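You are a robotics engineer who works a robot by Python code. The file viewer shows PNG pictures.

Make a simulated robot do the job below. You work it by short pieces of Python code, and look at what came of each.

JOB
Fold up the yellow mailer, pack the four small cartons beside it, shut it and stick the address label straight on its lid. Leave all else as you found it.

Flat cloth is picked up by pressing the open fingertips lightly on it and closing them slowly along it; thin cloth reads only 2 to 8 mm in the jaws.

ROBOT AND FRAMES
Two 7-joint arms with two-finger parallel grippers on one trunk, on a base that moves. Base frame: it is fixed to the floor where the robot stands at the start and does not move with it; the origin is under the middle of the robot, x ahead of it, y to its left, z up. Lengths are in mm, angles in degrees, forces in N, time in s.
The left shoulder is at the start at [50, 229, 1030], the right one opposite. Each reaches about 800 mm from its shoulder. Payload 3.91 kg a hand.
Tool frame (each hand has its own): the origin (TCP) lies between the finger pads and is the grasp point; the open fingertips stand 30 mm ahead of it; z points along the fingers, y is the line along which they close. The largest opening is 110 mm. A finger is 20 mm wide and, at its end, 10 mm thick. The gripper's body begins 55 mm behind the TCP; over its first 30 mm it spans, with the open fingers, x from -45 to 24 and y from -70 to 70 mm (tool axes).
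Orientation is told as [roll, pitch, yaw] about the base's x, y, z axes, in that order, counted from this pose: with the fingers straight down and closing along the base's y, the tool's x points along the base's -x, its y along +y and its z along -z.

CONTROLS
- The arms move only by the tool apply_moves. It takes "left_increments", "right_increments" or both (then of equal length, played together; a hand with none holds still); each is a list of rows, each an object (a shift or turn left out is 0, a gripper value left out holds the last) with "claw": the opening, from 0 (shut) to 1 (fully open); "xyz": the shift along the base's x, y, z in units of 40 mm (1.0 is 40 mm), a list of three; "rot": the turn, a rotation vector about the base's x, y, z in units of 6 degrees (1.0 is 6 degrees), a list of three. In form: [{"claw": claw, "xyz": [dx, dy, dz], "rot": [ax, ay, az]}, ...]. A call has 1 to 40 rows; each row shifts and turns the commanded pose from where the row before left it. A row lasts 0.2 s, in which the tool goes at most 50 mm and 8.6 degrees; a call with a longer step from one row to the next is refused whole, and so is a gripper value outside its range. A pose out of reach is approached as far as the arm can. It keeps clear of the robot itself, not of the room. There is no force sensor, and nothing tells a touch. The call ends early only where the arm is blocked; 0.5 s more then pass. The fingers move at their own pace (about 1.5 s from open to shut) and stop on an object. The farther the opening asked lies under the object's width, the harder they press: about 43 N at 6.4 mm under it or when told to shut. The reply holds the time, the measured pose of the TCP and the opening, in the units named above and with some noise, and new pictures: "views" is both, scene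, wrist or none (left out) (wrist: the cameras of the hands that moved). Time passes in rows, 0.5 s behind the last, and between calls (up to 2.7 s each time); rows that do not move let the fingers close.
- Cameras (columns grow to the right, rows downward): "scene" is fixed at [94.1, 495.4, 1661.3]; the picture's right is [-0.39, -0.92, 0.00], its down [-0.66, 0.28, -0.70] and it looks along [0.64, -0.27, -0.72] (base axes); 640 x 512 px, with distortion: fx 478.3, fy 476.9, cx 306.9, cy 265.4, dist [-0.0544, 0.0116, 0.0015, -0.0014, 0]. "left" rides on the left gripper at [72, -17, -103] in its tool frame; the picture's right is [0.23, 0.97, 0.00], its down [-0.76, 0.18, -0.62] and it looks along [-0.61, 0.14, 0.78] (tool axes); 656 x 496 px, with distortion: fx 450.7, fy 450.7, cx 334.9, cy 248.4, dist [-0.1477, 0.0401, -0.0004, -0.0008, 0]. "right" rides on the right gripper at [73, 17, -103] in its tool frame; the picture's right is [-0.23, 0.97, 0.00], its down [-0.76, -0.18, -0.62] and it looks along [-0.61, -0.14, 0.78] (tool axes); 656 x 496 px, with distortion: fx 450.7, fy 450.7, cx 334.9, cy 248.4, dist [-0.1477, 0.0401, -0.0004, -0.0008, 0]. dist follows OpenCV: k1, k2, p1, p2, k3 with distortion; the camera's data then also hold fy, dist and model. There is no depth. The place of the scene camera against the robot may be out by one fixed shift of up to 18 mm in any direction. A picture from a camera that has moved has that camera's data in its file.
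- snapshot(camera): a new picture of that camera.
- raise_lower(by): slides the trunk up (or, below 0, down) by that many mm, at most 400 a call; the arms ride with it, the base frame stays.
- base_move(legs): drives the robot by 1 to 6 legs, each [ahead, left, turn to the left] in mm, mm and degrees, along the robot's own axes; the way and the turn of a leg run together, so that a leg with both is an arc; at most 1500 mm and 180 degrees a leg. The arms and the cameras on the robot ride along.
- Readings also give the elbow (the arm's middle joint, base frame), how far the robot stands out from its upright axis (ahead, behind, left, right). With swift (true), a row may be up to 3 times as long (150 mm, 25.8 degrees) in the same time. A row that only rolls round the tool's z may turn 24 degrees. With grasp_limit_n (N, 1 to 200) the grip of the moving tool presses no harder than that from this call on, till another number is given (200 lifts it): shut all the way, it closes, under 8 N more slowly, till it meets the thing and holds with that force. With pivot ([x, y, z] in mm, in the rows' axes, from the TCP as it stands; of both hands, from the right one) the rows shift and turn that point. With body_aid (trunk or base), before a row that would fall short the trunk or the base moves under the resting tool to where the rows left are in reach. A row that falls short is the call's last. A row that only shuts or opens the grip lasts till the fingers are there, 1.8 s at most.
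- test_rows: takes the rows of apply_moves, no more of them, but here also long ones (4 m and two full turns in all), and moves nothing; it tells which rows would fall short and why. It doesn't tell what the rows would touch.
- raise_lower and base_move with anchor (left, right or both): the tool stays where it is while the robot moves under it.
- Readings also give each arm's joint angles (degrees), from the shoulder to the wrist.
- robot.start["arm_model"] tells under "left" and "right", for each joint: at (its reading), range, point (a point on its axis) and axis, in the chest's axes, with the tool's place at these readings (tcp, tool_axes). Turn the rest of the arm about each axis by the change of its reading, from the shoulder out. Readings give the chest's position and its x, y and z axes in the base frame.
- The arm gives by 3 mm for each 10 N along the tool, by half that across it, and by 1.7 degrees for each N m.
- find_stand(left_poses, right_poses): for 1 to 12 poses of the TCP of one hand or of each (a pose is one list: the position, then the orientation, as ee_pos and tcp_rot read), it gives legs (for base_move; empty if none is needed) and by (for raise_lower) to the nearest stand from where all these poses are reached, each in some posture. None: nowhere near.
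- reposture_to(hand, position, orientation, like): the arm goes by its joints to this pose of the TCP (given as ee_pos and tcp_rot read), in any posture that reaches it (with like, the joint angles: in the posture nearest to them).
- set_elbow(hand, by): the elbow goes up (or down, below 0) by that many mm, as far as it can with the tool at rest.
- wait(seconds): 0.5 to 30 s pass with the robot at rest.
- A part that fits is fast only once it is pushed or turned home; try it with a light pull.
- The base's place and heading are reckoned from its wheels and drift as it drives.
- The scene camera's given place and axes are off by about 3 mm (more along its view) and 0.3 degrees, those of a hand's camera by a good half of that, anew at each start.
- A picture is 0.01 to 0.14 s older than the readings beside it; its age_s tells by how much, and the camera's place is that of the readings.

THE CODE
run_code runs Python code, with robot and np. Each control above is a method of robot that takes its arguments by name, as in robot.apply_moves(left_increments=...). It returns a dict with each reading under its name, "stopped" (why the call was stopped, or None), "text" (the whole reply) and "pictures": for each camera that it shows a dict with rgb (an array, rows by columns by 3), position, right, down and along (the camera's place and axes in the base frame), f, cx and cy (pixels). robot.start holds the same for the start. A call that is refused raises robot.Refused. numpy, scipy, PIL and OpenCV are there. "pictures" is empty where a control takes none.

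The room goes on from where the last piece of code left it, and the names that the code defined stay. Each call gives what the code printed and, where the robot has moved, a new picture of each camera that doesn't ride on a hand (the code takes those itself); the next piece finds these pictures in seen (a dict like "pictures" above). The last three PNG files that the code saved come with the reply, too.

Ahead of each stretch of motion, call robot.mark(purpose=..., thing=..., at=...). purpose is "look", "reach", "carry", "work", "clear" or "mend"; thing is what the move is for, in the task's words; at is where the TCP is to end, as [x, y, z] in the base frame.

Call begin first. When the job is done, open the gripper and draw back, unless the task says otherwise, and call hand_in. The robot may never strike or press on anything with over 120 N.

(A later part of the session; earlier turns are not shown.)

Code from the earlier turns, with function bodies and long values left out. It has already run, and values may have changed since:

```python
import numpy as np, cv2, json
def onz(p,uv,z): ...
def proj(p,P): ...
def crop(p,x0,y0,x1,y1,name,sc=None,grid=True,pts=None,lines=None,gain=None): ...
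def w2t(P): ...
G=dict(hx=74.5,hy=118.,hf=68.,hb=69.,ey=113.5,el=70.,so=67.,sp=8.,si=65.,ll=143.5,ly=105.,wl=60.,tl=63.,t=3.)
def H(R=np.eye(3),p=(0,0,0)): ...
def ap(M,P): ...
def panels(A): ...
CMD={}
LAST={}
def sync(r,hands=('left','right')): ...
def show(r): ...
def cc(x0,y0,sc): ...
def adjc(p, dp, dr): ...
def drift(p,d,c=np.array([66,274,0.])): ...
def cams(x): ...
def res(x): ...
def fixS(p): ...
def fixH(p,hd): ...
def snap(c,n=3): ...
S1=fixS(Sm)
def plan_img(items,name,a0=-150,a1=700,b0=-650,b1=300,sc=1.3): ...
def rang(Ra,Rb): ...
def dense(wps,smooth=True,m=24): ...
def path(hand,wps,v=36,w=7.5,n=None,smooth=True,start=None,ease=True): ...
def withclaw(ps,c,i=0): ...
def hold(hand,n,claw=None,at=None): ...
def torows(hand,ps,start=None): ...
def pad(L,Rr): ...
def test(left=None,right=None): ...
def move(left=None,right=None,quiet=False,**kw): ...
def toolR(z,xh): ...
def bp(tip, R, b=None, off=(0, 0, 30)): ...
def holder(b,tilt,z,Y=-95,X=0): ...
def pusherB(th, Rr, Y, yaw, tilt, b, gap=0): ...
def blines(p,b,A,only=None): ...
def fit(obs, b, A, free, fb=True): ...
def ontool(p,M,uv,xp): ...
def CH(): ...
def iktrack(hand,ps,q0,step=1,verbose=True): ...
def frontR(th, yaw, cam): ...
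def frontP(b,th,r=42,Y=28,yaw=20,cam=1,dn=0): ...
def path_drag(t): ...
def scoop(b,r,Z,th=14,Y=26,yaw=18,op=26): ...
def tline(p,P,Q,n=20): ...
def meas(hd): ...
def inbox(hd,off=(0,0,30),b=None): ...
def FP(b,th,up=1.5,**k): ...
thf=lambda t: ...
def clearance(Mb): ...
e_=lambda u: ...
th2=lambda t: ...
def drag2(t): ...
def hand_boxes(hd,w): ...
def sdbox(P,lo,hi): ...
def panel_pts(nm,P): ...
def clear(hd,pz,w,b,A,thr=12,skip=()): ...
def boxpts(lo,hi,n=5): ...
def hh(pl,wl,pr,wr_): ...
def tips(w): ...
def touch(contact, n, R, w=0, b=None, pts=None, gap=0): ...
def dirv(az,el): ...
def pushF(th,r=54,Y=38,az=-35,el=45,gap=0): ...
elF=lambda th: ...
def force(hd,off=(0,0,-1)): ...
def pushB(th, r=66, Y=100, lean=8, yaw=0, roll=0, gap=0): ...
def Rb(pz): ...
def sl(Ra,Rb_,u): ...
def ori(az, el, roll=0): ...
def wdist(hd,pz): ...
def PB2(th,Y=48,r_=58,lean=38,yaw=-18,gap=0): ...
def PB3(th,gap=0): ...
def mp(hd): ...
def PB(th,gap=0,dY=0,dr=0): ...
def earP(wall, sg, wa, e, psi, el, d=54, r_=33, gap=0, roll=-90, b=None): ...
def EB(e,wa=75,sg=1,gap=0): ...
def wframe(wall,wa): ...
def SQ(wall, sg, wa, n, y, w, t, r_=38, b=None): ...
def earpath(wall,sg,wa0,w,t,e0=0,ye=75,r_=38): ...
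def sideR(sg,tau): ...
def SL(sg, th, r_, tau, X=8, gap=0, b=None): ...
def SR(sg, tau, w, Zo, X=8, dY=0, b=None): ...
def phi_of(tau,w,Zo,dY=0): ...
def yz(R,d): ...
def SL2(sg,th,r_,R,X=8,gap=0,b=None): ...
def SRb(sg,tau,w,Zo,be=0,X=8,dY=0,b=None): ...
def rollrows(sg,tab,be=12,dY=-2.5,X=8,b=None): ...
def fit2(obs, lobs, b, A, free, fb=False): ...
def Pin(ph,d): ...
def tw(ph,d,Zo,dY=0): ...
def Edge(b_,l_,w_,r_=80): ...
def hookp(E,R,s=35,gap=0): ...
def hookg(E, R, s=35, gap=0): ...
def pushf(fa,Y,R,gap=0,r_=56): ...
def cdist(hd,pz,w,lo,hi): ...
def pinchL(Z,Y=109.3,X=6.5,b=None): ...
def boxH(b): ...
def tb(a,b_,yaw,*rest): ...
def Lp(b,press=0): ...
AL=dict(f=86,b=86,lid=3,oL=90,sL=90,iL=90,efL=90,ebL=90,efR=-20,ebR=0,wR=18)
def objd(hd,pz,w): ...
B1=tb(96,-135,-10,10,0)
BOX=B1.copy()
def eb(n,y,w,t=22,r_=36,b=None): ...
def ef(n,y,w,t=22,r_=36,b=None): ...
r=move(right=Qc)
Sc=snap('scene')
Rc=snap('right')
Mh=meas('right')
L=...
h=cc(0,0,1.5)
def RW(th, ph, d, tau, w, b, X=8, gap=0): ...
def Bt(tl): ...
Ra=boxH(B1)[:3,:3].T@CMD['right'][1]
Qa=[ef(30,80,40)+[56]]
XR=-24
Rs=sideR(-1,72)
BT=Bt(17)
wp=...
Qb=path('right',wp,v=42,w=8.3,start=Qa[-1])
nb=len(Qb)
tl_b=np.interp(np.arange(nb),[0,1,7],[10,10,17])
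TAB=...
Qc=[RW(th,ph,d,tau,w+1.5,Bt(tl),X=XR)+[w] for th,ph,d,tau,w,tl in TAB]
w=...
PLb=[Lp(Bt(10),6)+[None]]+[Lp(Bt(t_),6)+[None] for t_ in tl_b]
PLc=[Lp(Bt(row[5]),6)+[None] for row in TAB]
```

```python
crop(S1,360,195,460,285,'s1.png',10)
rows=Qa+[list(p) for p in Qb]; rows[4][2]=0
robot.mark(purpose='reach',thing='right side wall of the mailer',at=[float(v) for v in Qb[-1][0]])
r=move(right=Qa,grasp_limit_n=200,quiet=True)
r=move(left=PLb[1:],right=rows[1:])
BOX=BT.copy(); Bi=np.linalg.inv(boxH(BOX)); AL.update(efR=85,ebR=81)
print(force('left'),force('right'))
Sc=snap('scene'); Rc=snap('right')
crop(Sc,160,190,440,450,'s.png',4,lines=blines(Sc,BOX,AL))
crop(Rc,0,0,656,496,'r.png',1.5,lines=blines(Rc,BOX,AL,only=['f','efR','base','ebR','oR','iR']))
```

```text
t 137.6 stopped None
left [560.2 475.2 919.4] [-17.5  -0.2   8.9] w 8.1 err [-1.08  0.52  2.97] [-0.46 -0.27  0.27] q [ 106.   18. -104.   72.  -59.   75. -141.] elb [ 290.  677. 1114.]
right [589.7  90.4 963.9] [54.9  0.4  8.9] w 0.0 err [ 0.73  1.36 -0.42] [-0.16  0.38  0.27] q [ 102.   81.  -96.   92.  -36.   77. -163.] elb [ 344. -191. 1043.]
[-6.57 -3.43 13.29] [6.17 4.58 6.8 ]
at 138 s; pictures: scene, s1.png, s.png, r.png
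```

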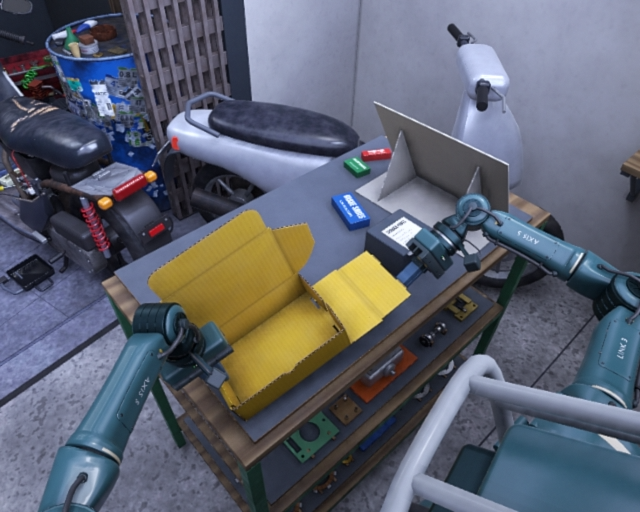

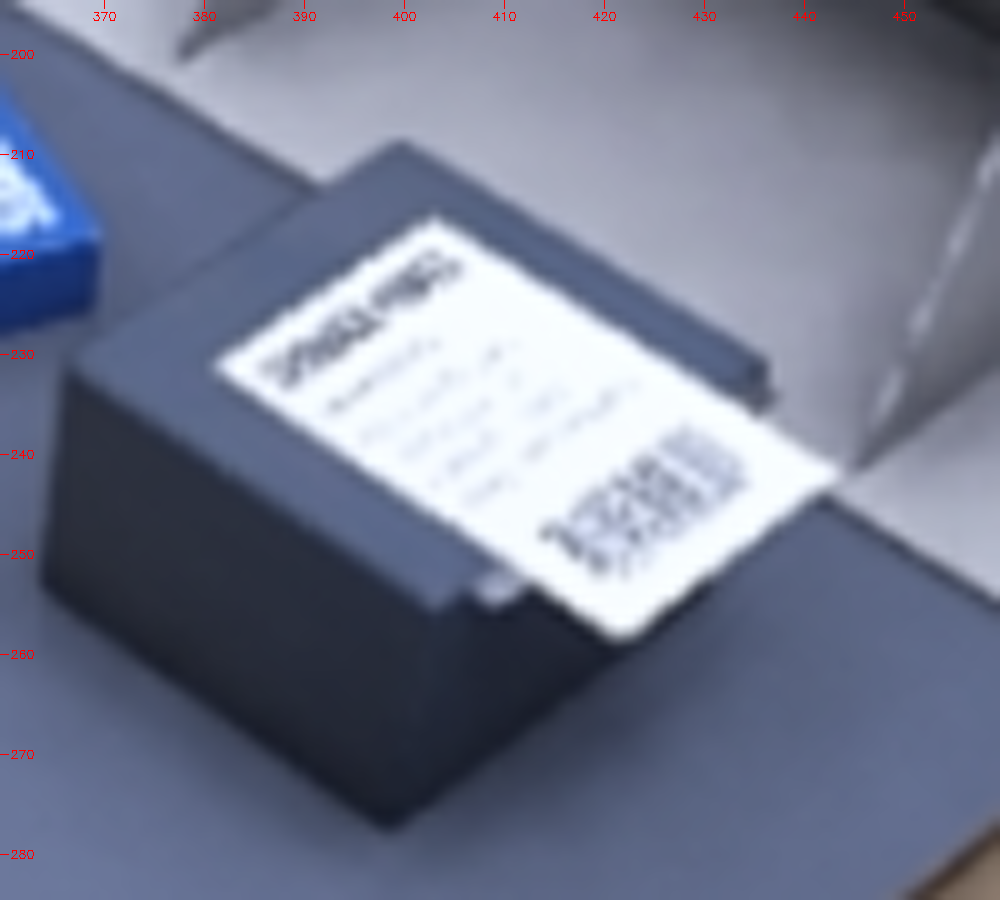

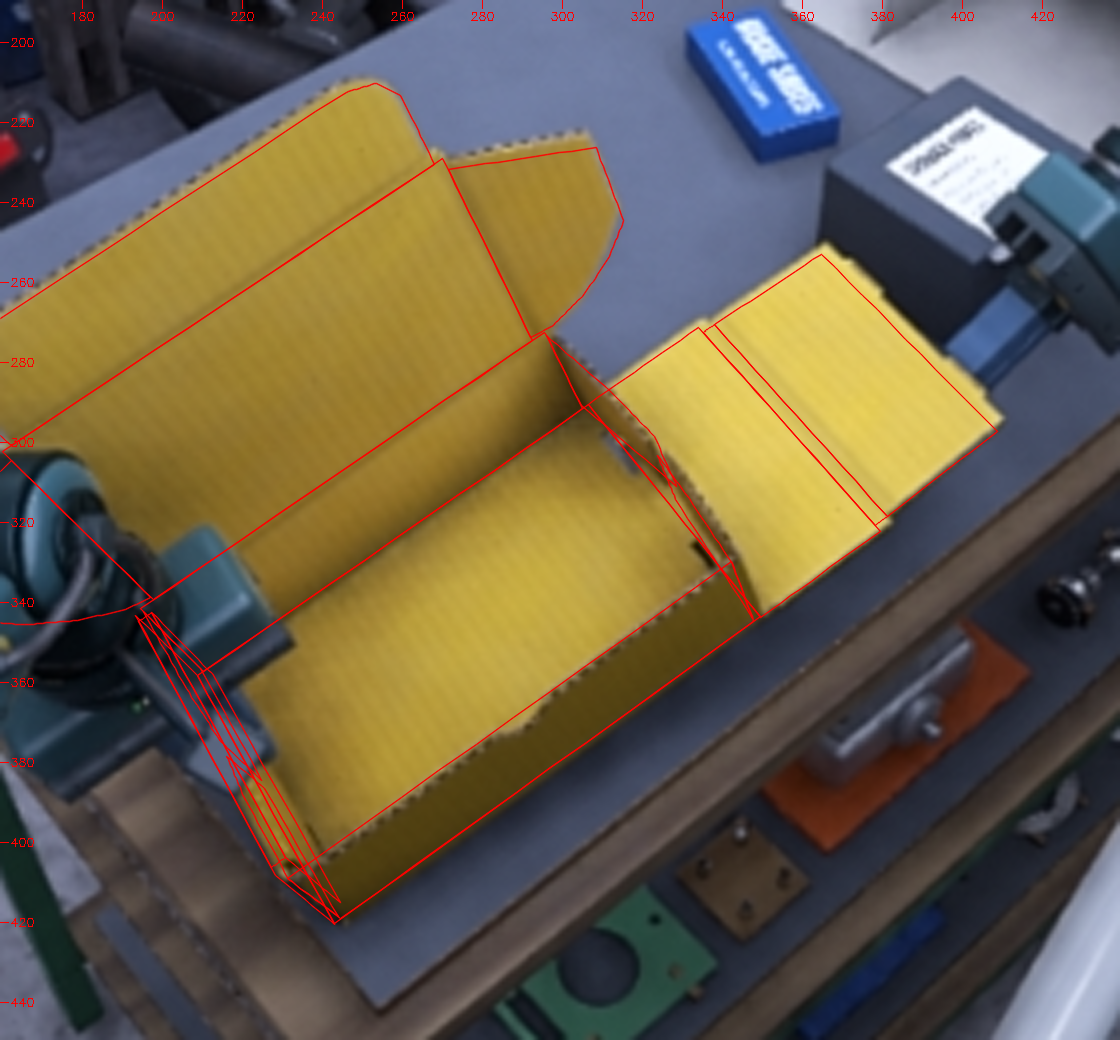

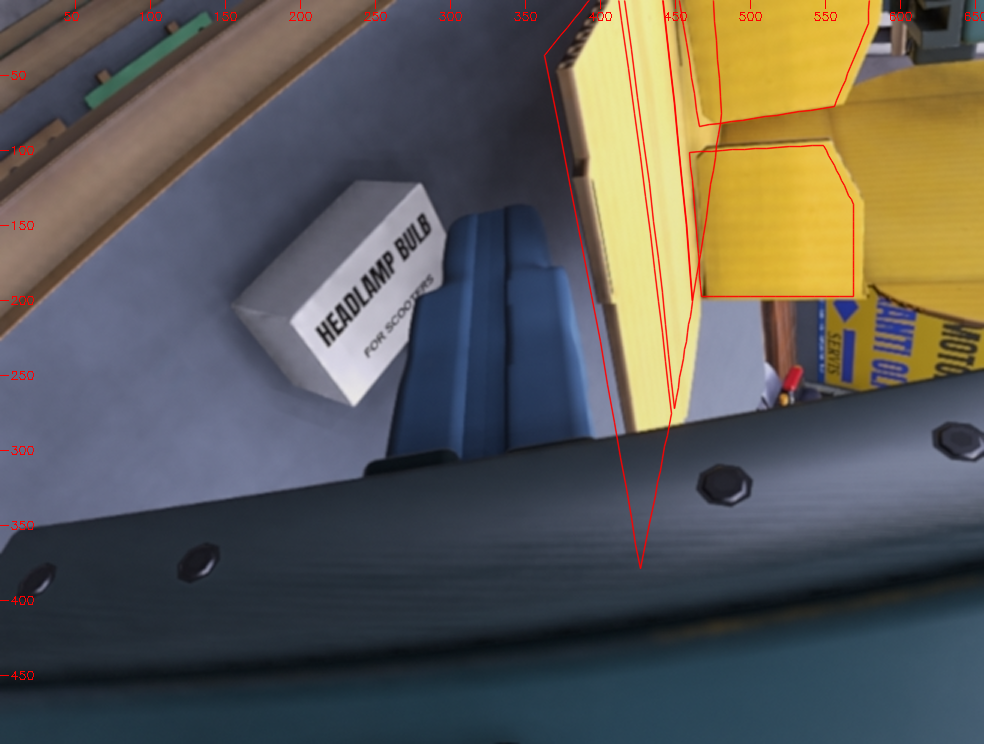

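```python
Rwhite=Rc
rows=[list(p) for p in Qc]; wl=0
for p in rows:
    if p[2]==wl: p[2]=None
    else: wl=p[2]
robot.mark(purpose='work',thing='right side wall of the mailer',at=[float(v) for v in Qc[-1][0]])
r=move(left=PLc[:12],right=rows[:12])
BOX=Bt(0)[:3].copy(); Bi=np.linalg.inv(boxH(BOX))
w=r['right_width']; print(force('left'),force('right'),inbox('right',(0,w/2,30))[0],inbox('right',(0,-w/2-1.5,30))[0])
AR={**AL,'efR':90,'ebR':90,'oR':90,'sR':65,'iR':5}
Sc=snap('scene'); Rc=snap('right')
crop(Sc,160,190,440,450,'s.png',4,lines=blines(Sc,BOX,AR))
crop(Rc,0,0,656,496,'r.png',1.5,lines=blines(Rc,BOX,AR,only=['base','oR','iR']))
```

```text
t 140.4 stopped None
left [564.9 460.5 921.8] [ 0.1 -0.3  8.9] w 8.1 err [0.9  3.75 4.9 ] [ 0.14 -0.28  0.27] q [ 111.    7. -111.   66.  -64.   83. -136.] elb [ 308.  617. 1136.]
right [570.1 227.8 952.8] [40.3  0.2  8.7] w 47.3 err [1.84 2.3  0.57] [0.27 0.24 0.07] q [ 113.   64. -107.  103.  -50.   63. -139.] elb [ 408. -135. 1088.]
[ 9.7  23.81 19.65] [14.47 13.17 10.69] [-21.9  -80.53  83.22] [ -21.97 -117.75   51.65]
at 140 s; pictures: scene, s.png, r.png
```

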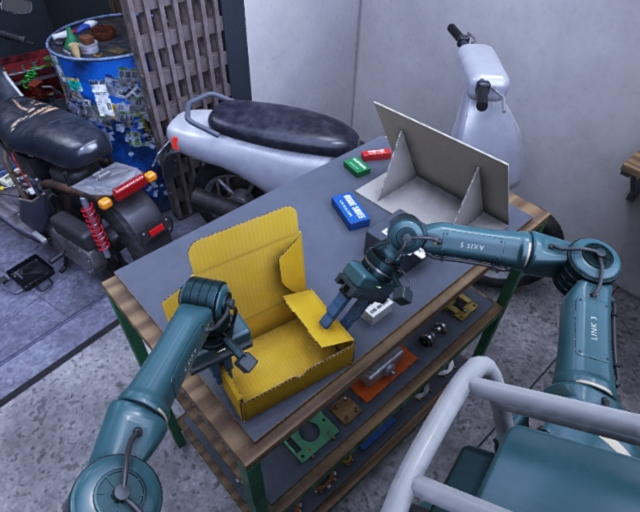

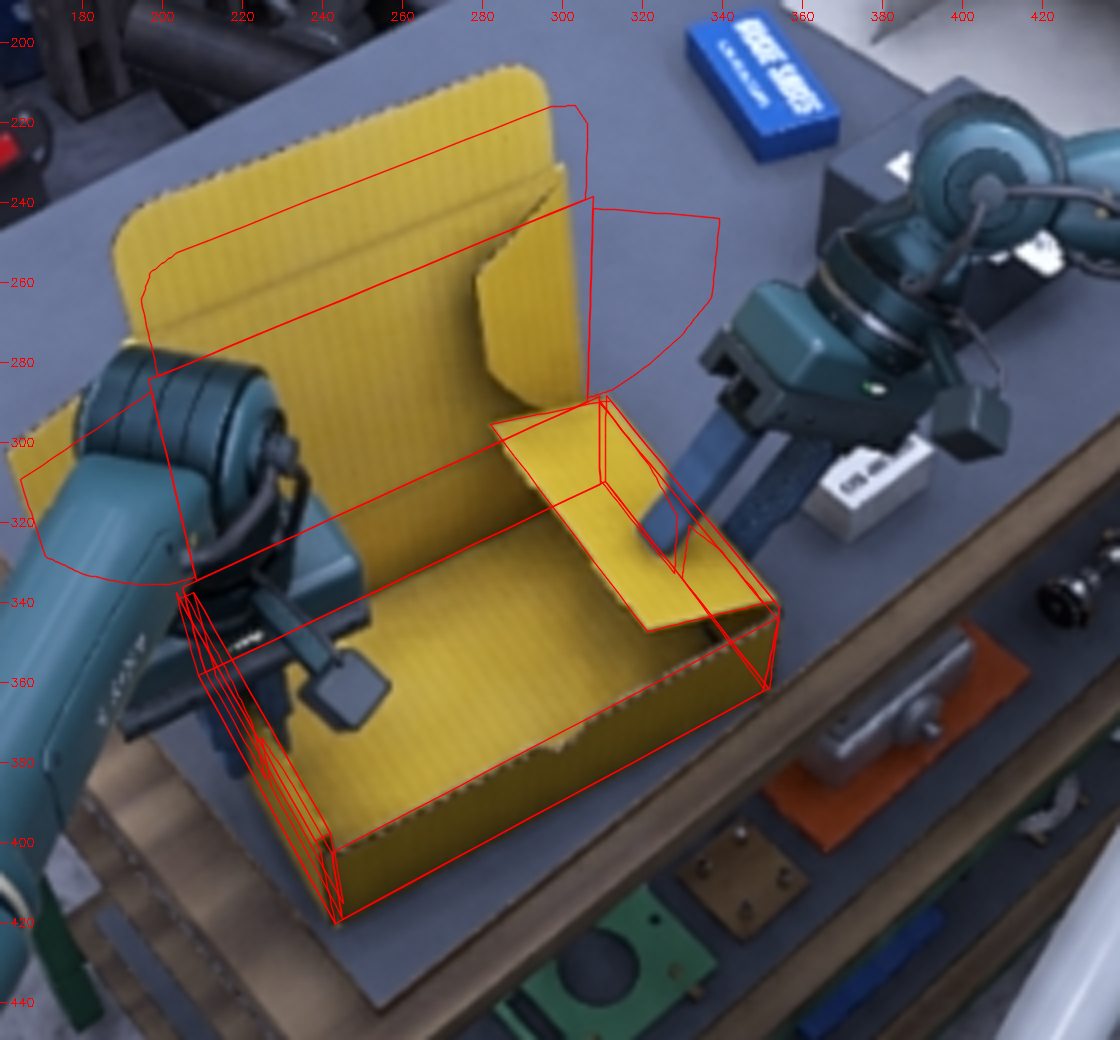

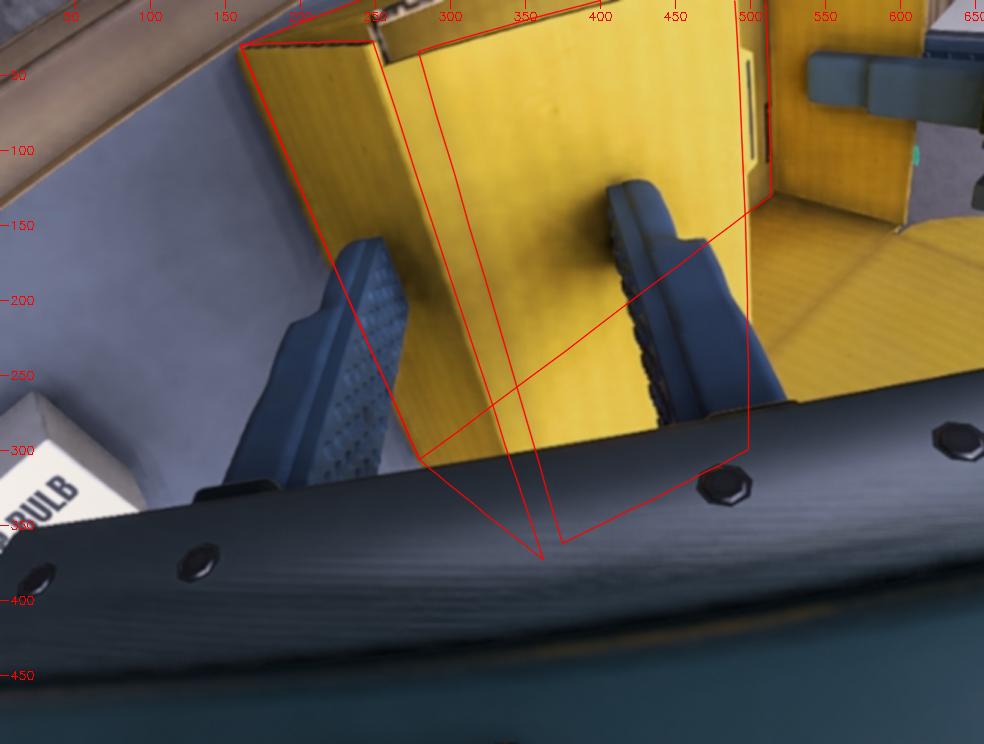

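```python
crop(Sc,265,200,365,370,'s.png',6.5,gain=.8)
Lc=snap('left'); crop(Lc,0,0,656,496,'l.png',1.5)
crop(Rc,140,0,540,320,'r.png',2.7)
```

```text
at 140 s; pictures: s.png, l.png, r.png
```

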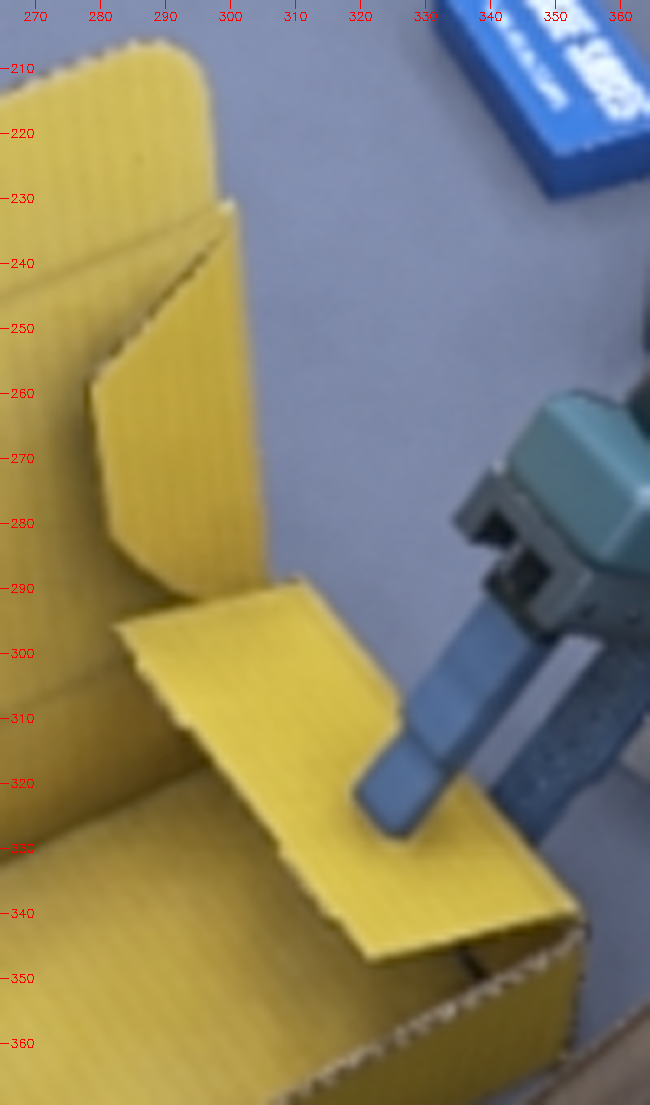

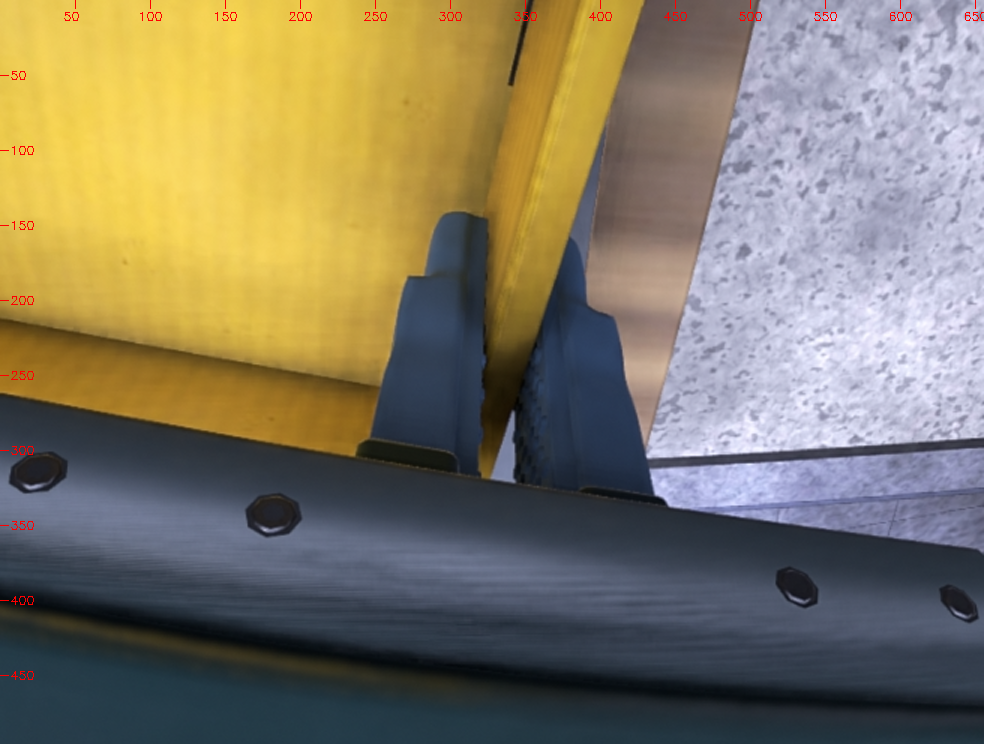

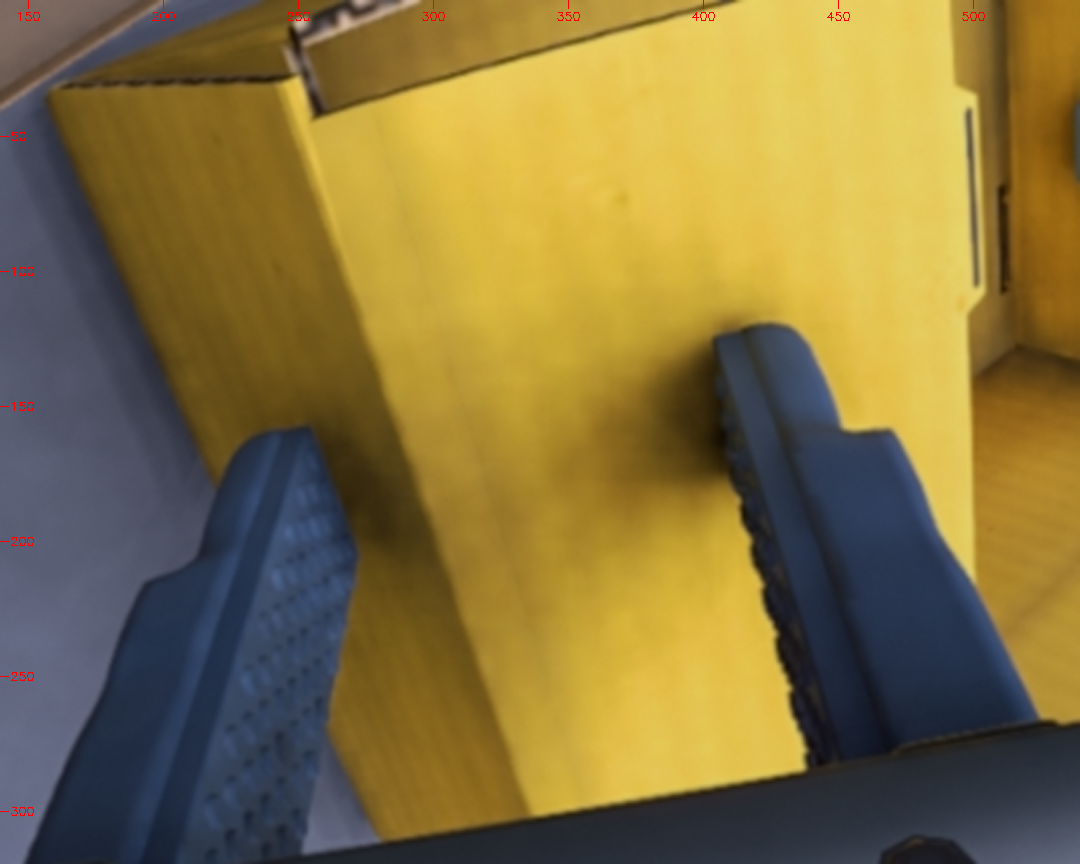

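```python
def rollR(ph,d,Zo,Yo,b,X=XR):
    # fingertips: inner one on the inner wall, outer one at (Yo, Zo); outer wall leaning as the outer finger allows
    p=Pin(ph,d)+[(Yo-116.8)*68/max(Zo,45),0]; v=np.array([Yo,Zo])-p
    tau=float(np.degrees(np.arctan2(-v[1],v[0]))); gap=float(np.hypot(*v)); m=(p+[Yo,Zo])/2
    return bp([X,-m[0],m[1]],sideR(-1,tau),b)+[gap-1.5],round(tau),round(gap-1.5,1)
Bf=np.r_[BOX[:2]+boxH(BOX)[:2,:2]@[0,1.0],BOX[2]]
rows=[]
for a_ in [(80,36,53,119),(93,36,48,119),(106,37,46,119),(119,37.5,44,118.7)]:
    pz,tau,w=rollR(*a_,Bf); print(a_,tau,w); rows.append(pz)
```

```text
(80, 36, 53, 119) 34 41.6
(93, 36, 48, 119) 30 40.6
(106, 37, 46, 119) 24 38.4
(119, 37.5, 44, 118.7) 19 35.0
at 140 s; pictures: none, as the robot has not moved
```

```python
T=[(88,81,36,35,42),(88,94,36,30,42),(88,107,37,24,38.5),(88.3,120,37.5,19,35)]
rows=[RW(th,ph,d,tau,w+1.5,Bf,X=XR)+[w] for th,ph,d,tau,w in T]; rows[1][2]=None
print([ap(np.linalg.inv(boxH(Bf)),p[0]+p[1]@[0,-t_[4]/2-.75,30]).round(1)[1:] for p,t_ in zip(rows,T)])
r=move(left=[Lp(np.r_[BOX[:2]+boxH(BOX)[:2,:2]@[0,2.5],BOX[2]],6)+[None]],right=rows)
BOX=Bf.copy(); Bi=np.linalg.inv(boxH(BOX))
w=r['right_width']; print(force('left'),force('right'),inbox('right',(0,w/2,30))[0],inbox('right',(0,-w/2-1.5,30))[0])
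AR={**AR,'oR':88.5,'sR':85,'iR':35,'wR':115}
Sc=snap('scene'); Rc=snap('right')
crop(Sc,160,190,440,450,'s.png',4,lines=blines(Sc,BOX,AR))
crop(Rc,0,0,656,496,'r.png',1.5,lines=blines(Rc,BOX,AR,only=['base','oR','iR']))
```

```text
[array([-118.4,   52.5]), array([-119.5,   48. ]), array([-118.1,   46.7]), array([-117.6,   44.3])]
t 141.6 stopped None
left [564.8 460.5 921.8] [ 0.  -0.4  8.9] w 8.1 err [1.18 1.28 4.9 ] [ 0.06 -0.4   0.27] q [ 111.    7. -110.   66.  -64.   83. -136.] elb [ 311.  620. 1135.]
right [568.  235.2 943.1] [19.1  0.   8.7] w 35.1 err [ 1.38 -1.08  2.51] [0.1  0.02 0.07] q [ 119.   52. -111.  102.  -62.   73. -126.] elb [ 432.  -88. 1122.]
[ 9.04  7.23 19.65] [ 8.03 -4.42 11.64] [-22.83 -84.94  58.49] [ -22.79 -119.53   46.52]
at 142 s; pictures: scene, s.png, r.png
```

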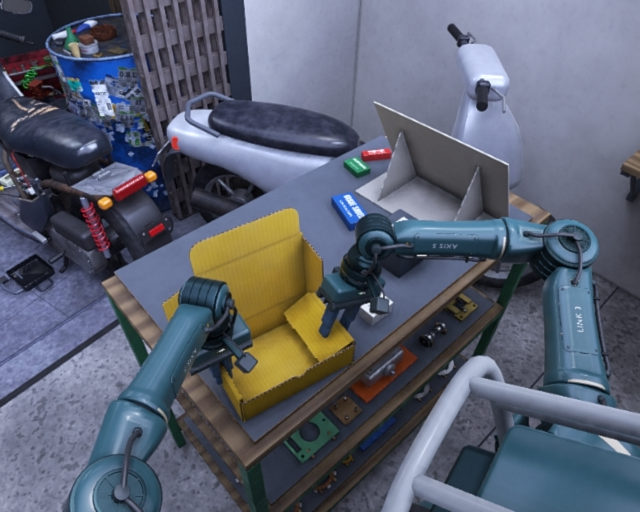

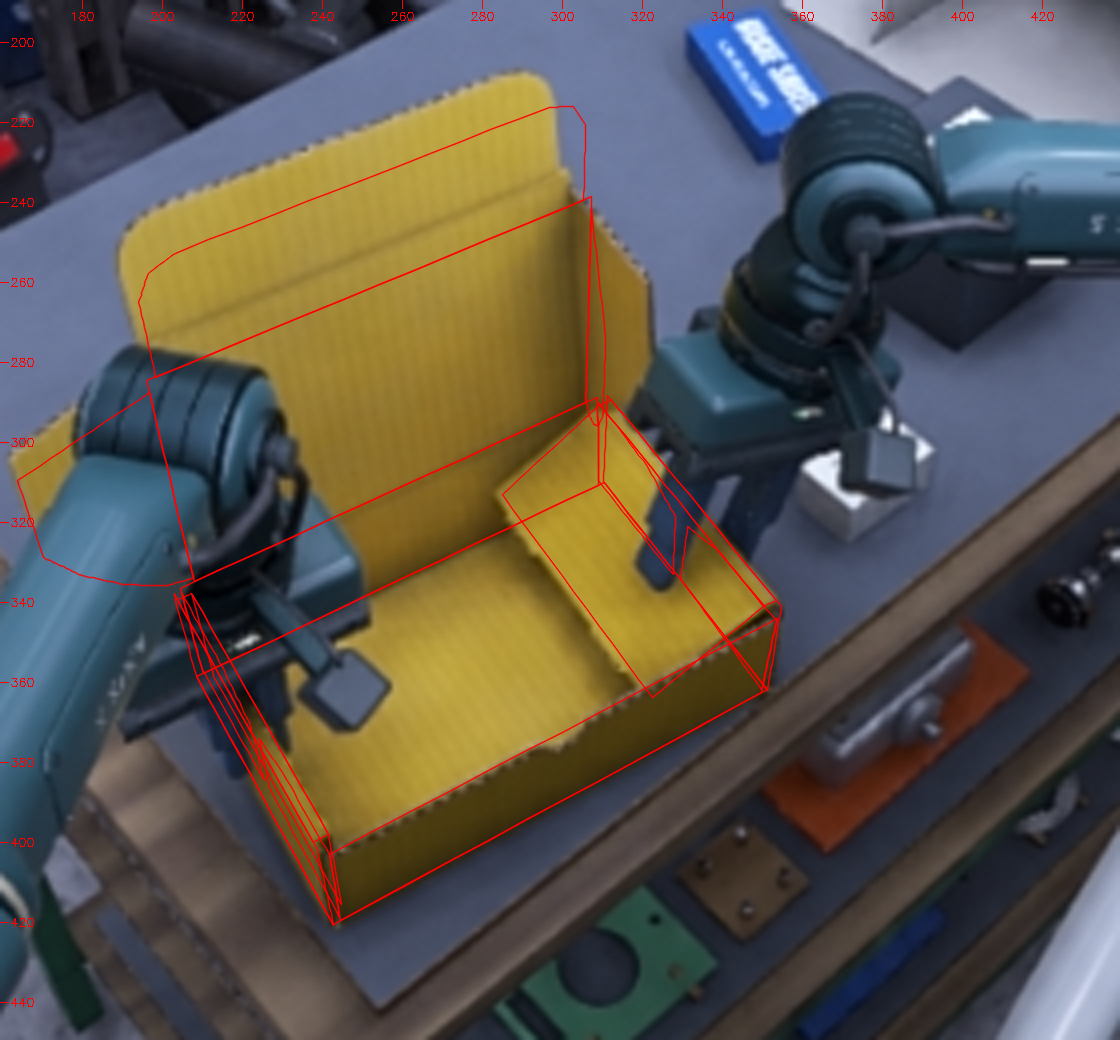

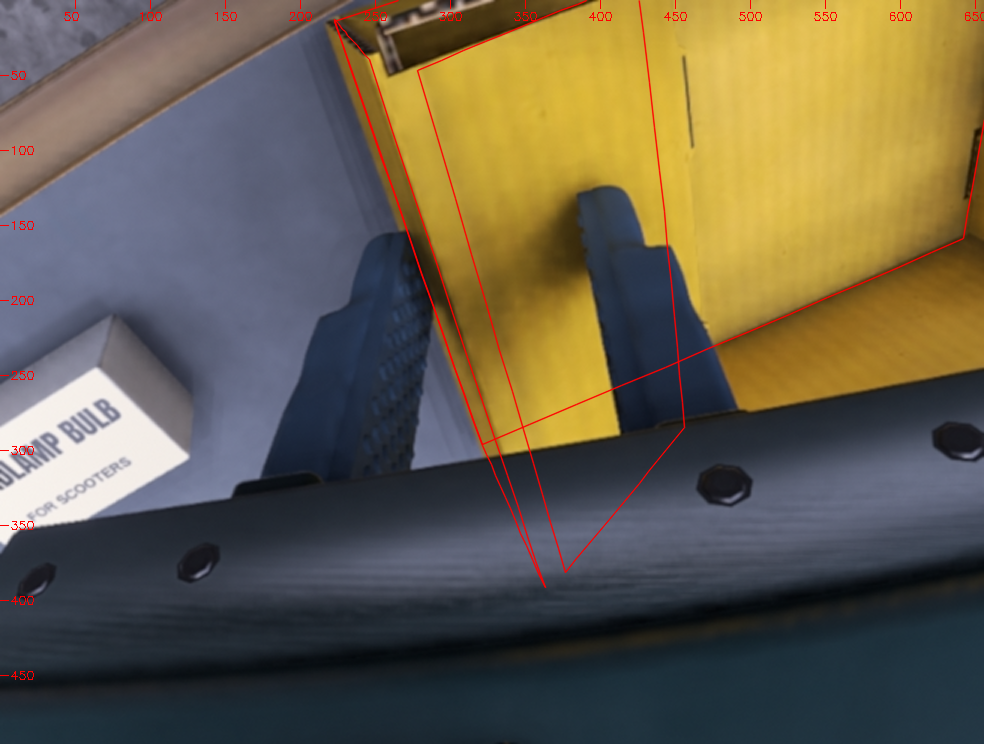

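```python
T=[(88.6,133,38.5,14,31),(89,146,40,9,25),(89.5,159,42,4,18.5),(90,171,44,1,13)]
rows=[RW(th,ph,d,tau,w+1.5,BOX,X=XR)+[w] for th,ph,d,tau,w in T]
print([ap(Bi,p[0]+p[1]@[0,-t_[4]/2-.75,30]).round(1)[1:] for p,t_ in zip(rows,T)])
r=move(right=rows)
w=r['right_width']; print(force('left'),force('right'),inbox('right',(0,w/2,30))[0],inbox('right',(0,-w/2-1.5,30))[0])
AR={**AR,'oR':90,'sR':88,'iR':83,'wR':88,'lid':-7}
Sc=snap('scene'); Rc=snap('right')
crop(Sc,260,260,380,400,'s.png',7)
crop(Rc,0,0,656,496,'r.png',1.5,lines=blines(Rc,BOX,AR,only=['base','oR','iR']))
```

```text
[array([-117.3,   41.6]), array([-115.9,   39. ]), array([-115. ,   35.9]), array([-115.9,   32.7])]
t 142.9 stopped None
left [564.8 460.6 921.8] [ 0.  -0.4  8.9] w 8.1 err [1.18 1.38 4.9 ] [ 0.06 -0.4   0.27] q [ 111.    7. -110.   66.  -64.   83. -136.] elb [ 309.  620. 1135.]
right [568.3 237.4 936.7] [ 1.3 -0.5  8.8] w 16.7 err [ 1.81  0.26 11.87] [ 0.37 -0.45  0.17] q [ 122.   42. -116.   99.  -67.   82. -120.] elb [ 447.  -42. 1154.]
[ 9.14  7.89 19.65] [12.21  0.66 42.88] [ -21.94 -100.18   44.9 ] [ -21.88 -118.38   44.49]
at 143 s; pictures: scene, s.png, r.png
```

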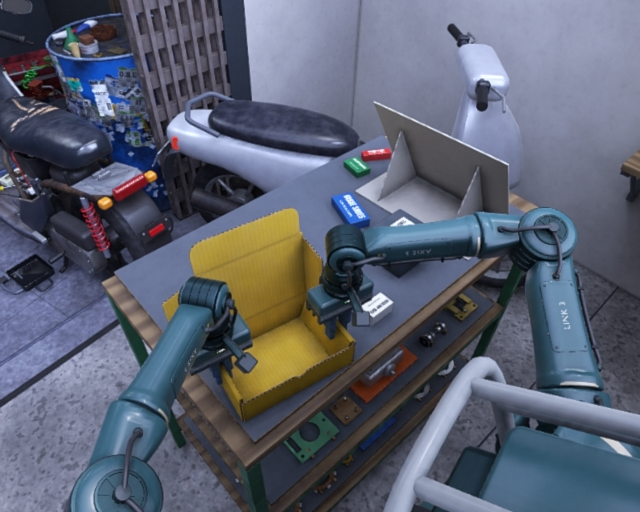

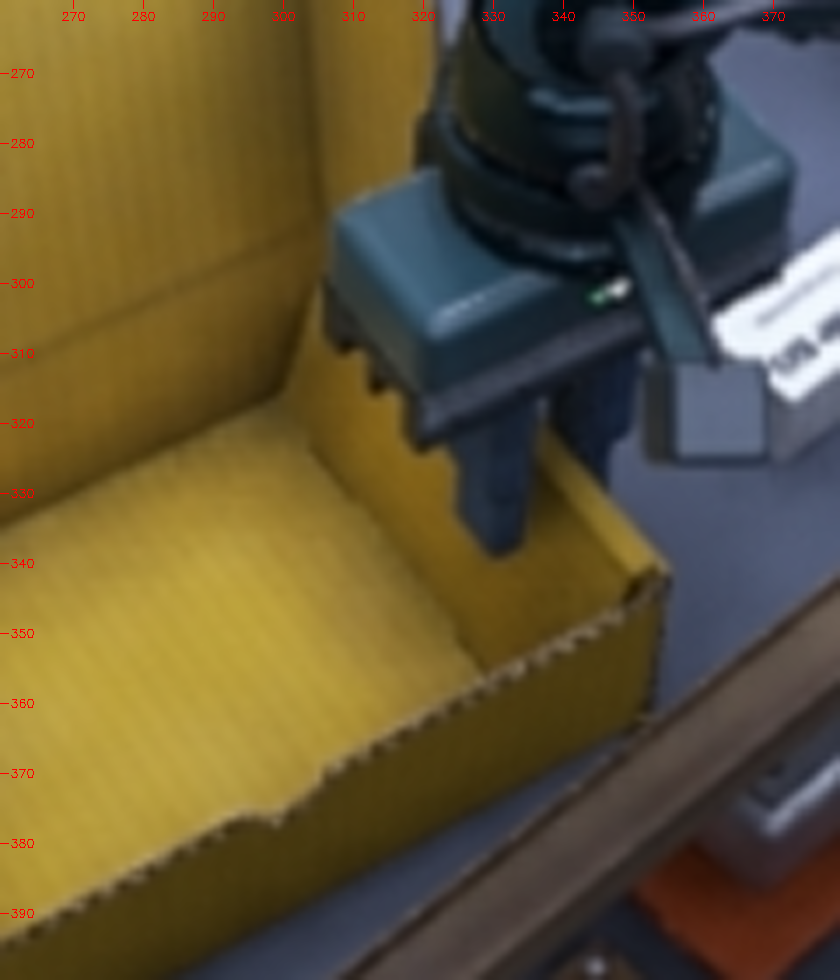

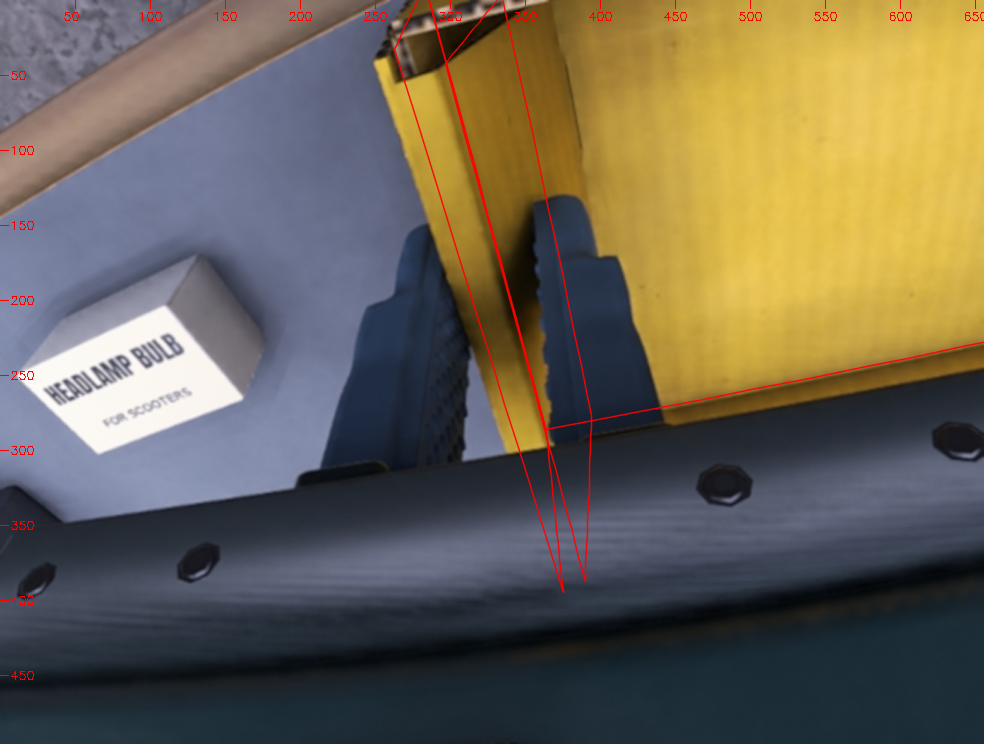

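```python
def pinchR(Z,Y=-111.6,X=XR,b=None): return bp([X,Y,Z],sideR(-1,0),b)
Rwhite2=Rc
r=move(right=[pinchR(46.5,-110)+[None],pinchR(47.5,-111.3)+[0],pinchR(47)+[None]],quiet=True)
print(r['right_width'],force('right'),inbox('right')[0])
Rc=snap('right'); crop(Rc,230,0,470,310,'r0.png',3.2)
if r['right_width']<11:
    r=move(right=[pinchR(42)+[None],pinchR(38)+[None]])
    print(force('right'),inbox('right')[0])
Sc=snap('scene'); Rc=snap('right')
crop(Sc,260,260,380,400,'s.png',7)
crop(Rc,230,0,470,310,'r.png',3.2)
```

```text
14.8 [11.79 -0.21  6.33] [ -21.97 -111.16   47.9 ]
at 144 s; pictures: scene, r0.png, s.png, r.png
```

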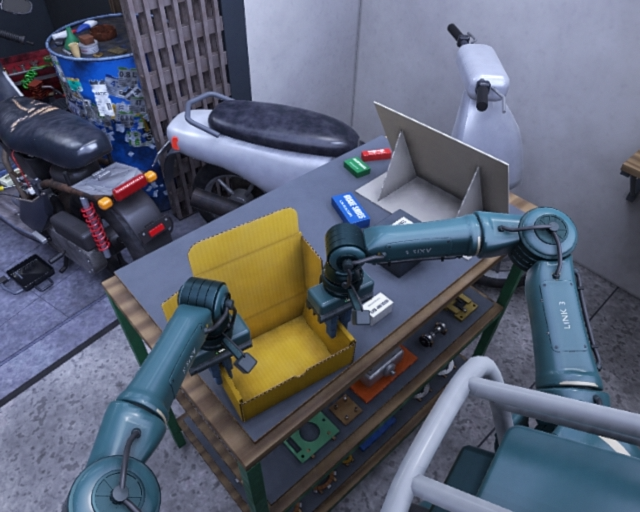

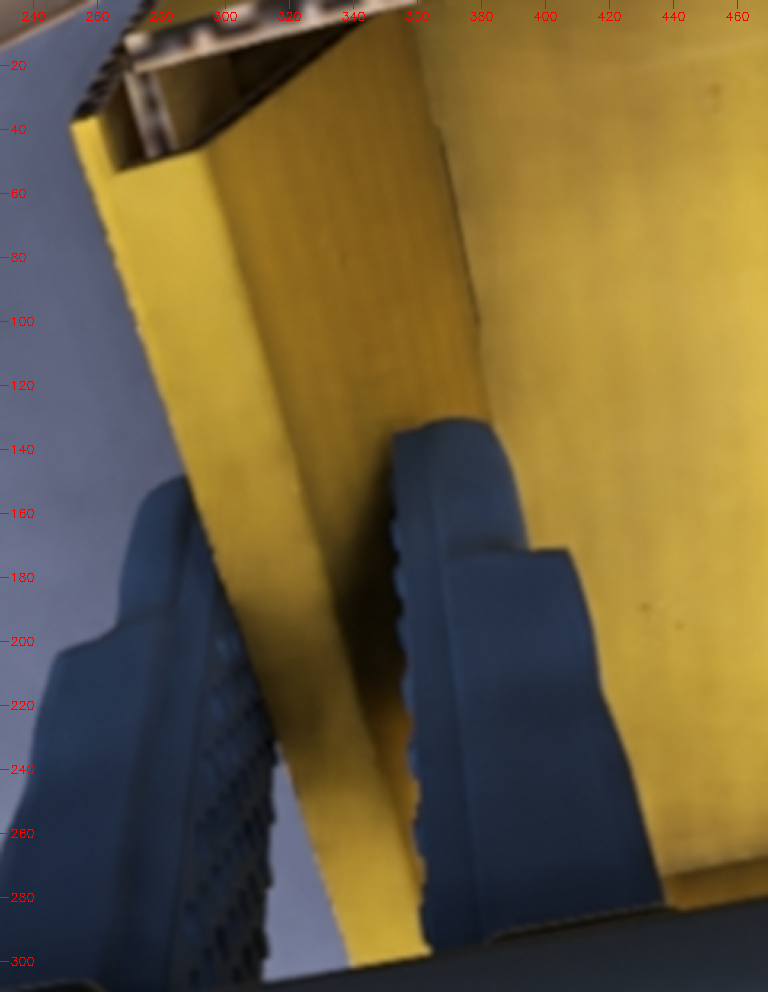

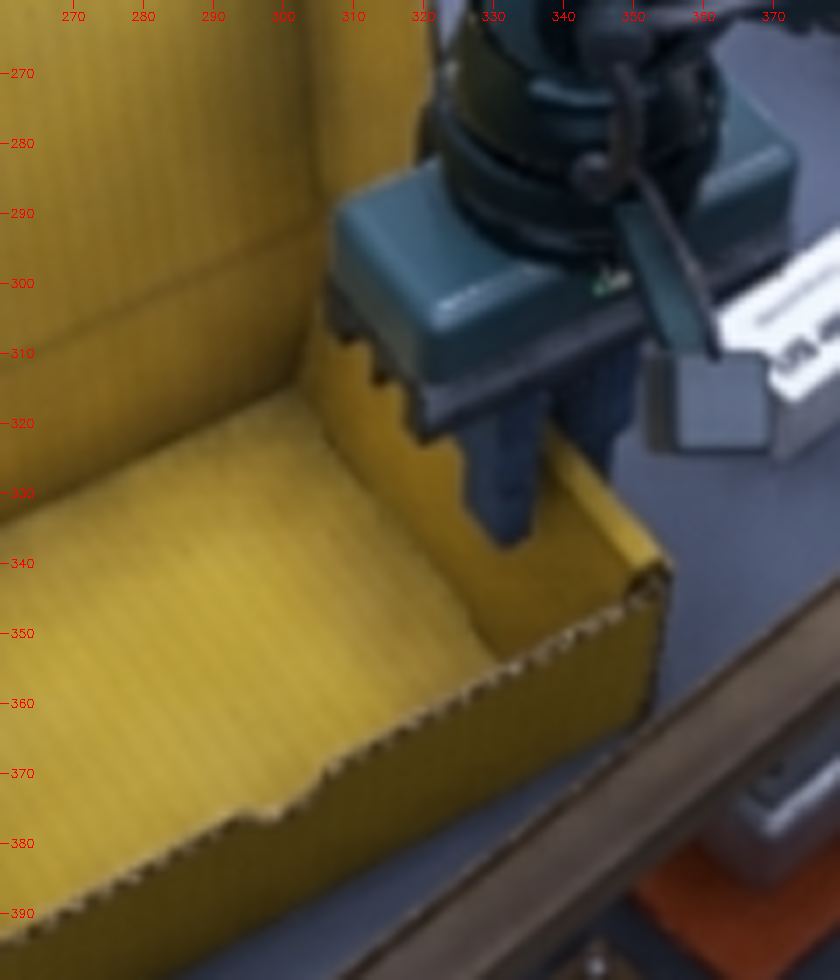

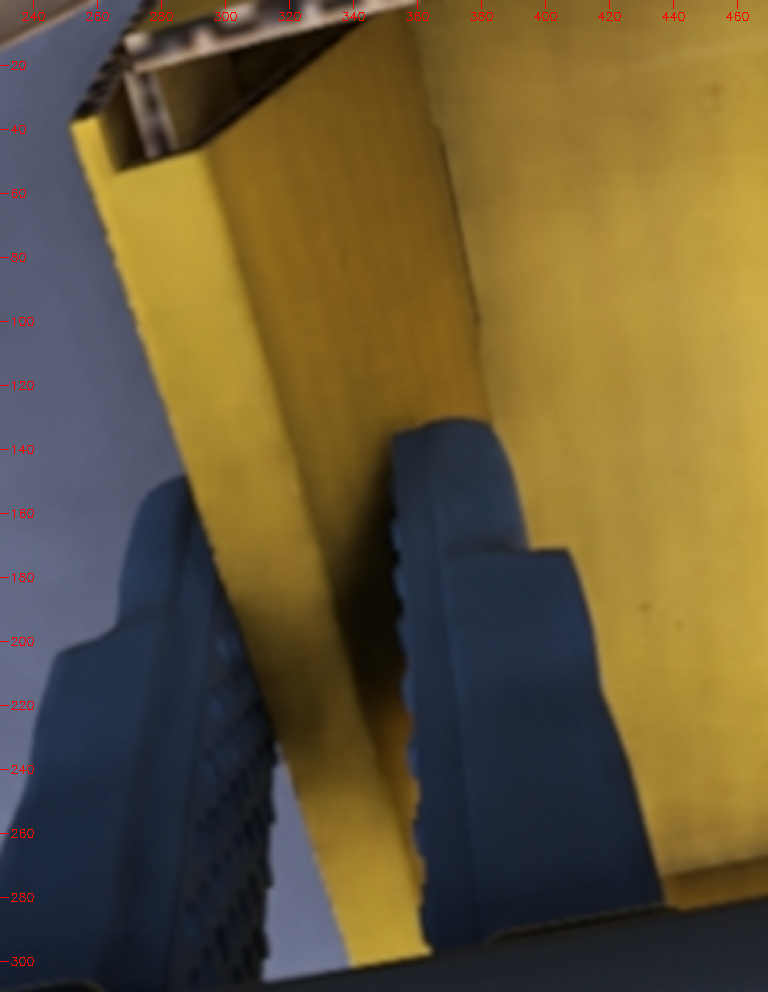

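```python
rows=[pinchR(46,-106)+[30],pinchR(32,-105.5)+[None],pinchR(18,-106)+[None],pinchR(19,-110.3)+[21],pinchR(20.5,-114.3)+[13]]
robot.mark(purpose='work',thing='right inner wall of the mailer',at=[float(v) for v in rows[-1][0]])
r=move(right=rows)
w=r['right_width']; print(force('left'),force('right'),inbox('right',(0,w/2,30))[0],inbox('right',(0,-w/2-1.5,30))[0])
Sc=snap('scene'); Rc=snap('right')
crop(Sc,260,260,380,400,'s.png',7)
crop(Rc,230,0,470,310,'r.png',3.2)
```

```text
t 145.8 stopped None
left [562.9 459.6 922.4] [-0.1 -0.4  8.8] w 8.1 err [-0.72  0.38  5.5 ] [-0.04 -0.41  0.17] q [ 111.    7. -111.   66.  -64.   83. -136.] elb [ 311.  622. 1138.]
right [567.6 234.3 914.6] [ 1.2 -0.3  8.7] w 15.2 err [0.35 2.2  2.1 ] [ 1.23 -0.12  0.07] q [ 120.   42. -117.  100.  -69.   79. -119.] elb [ 449.  -42. 1148.]
[-4.39  3.2  21.64] [ 4.49 14.19 10.32] [ -23.18 -103.95   22.77] [ -23.16 -120.64   22.42]
at 146 s; pictures: scene, s.png, r.png
```

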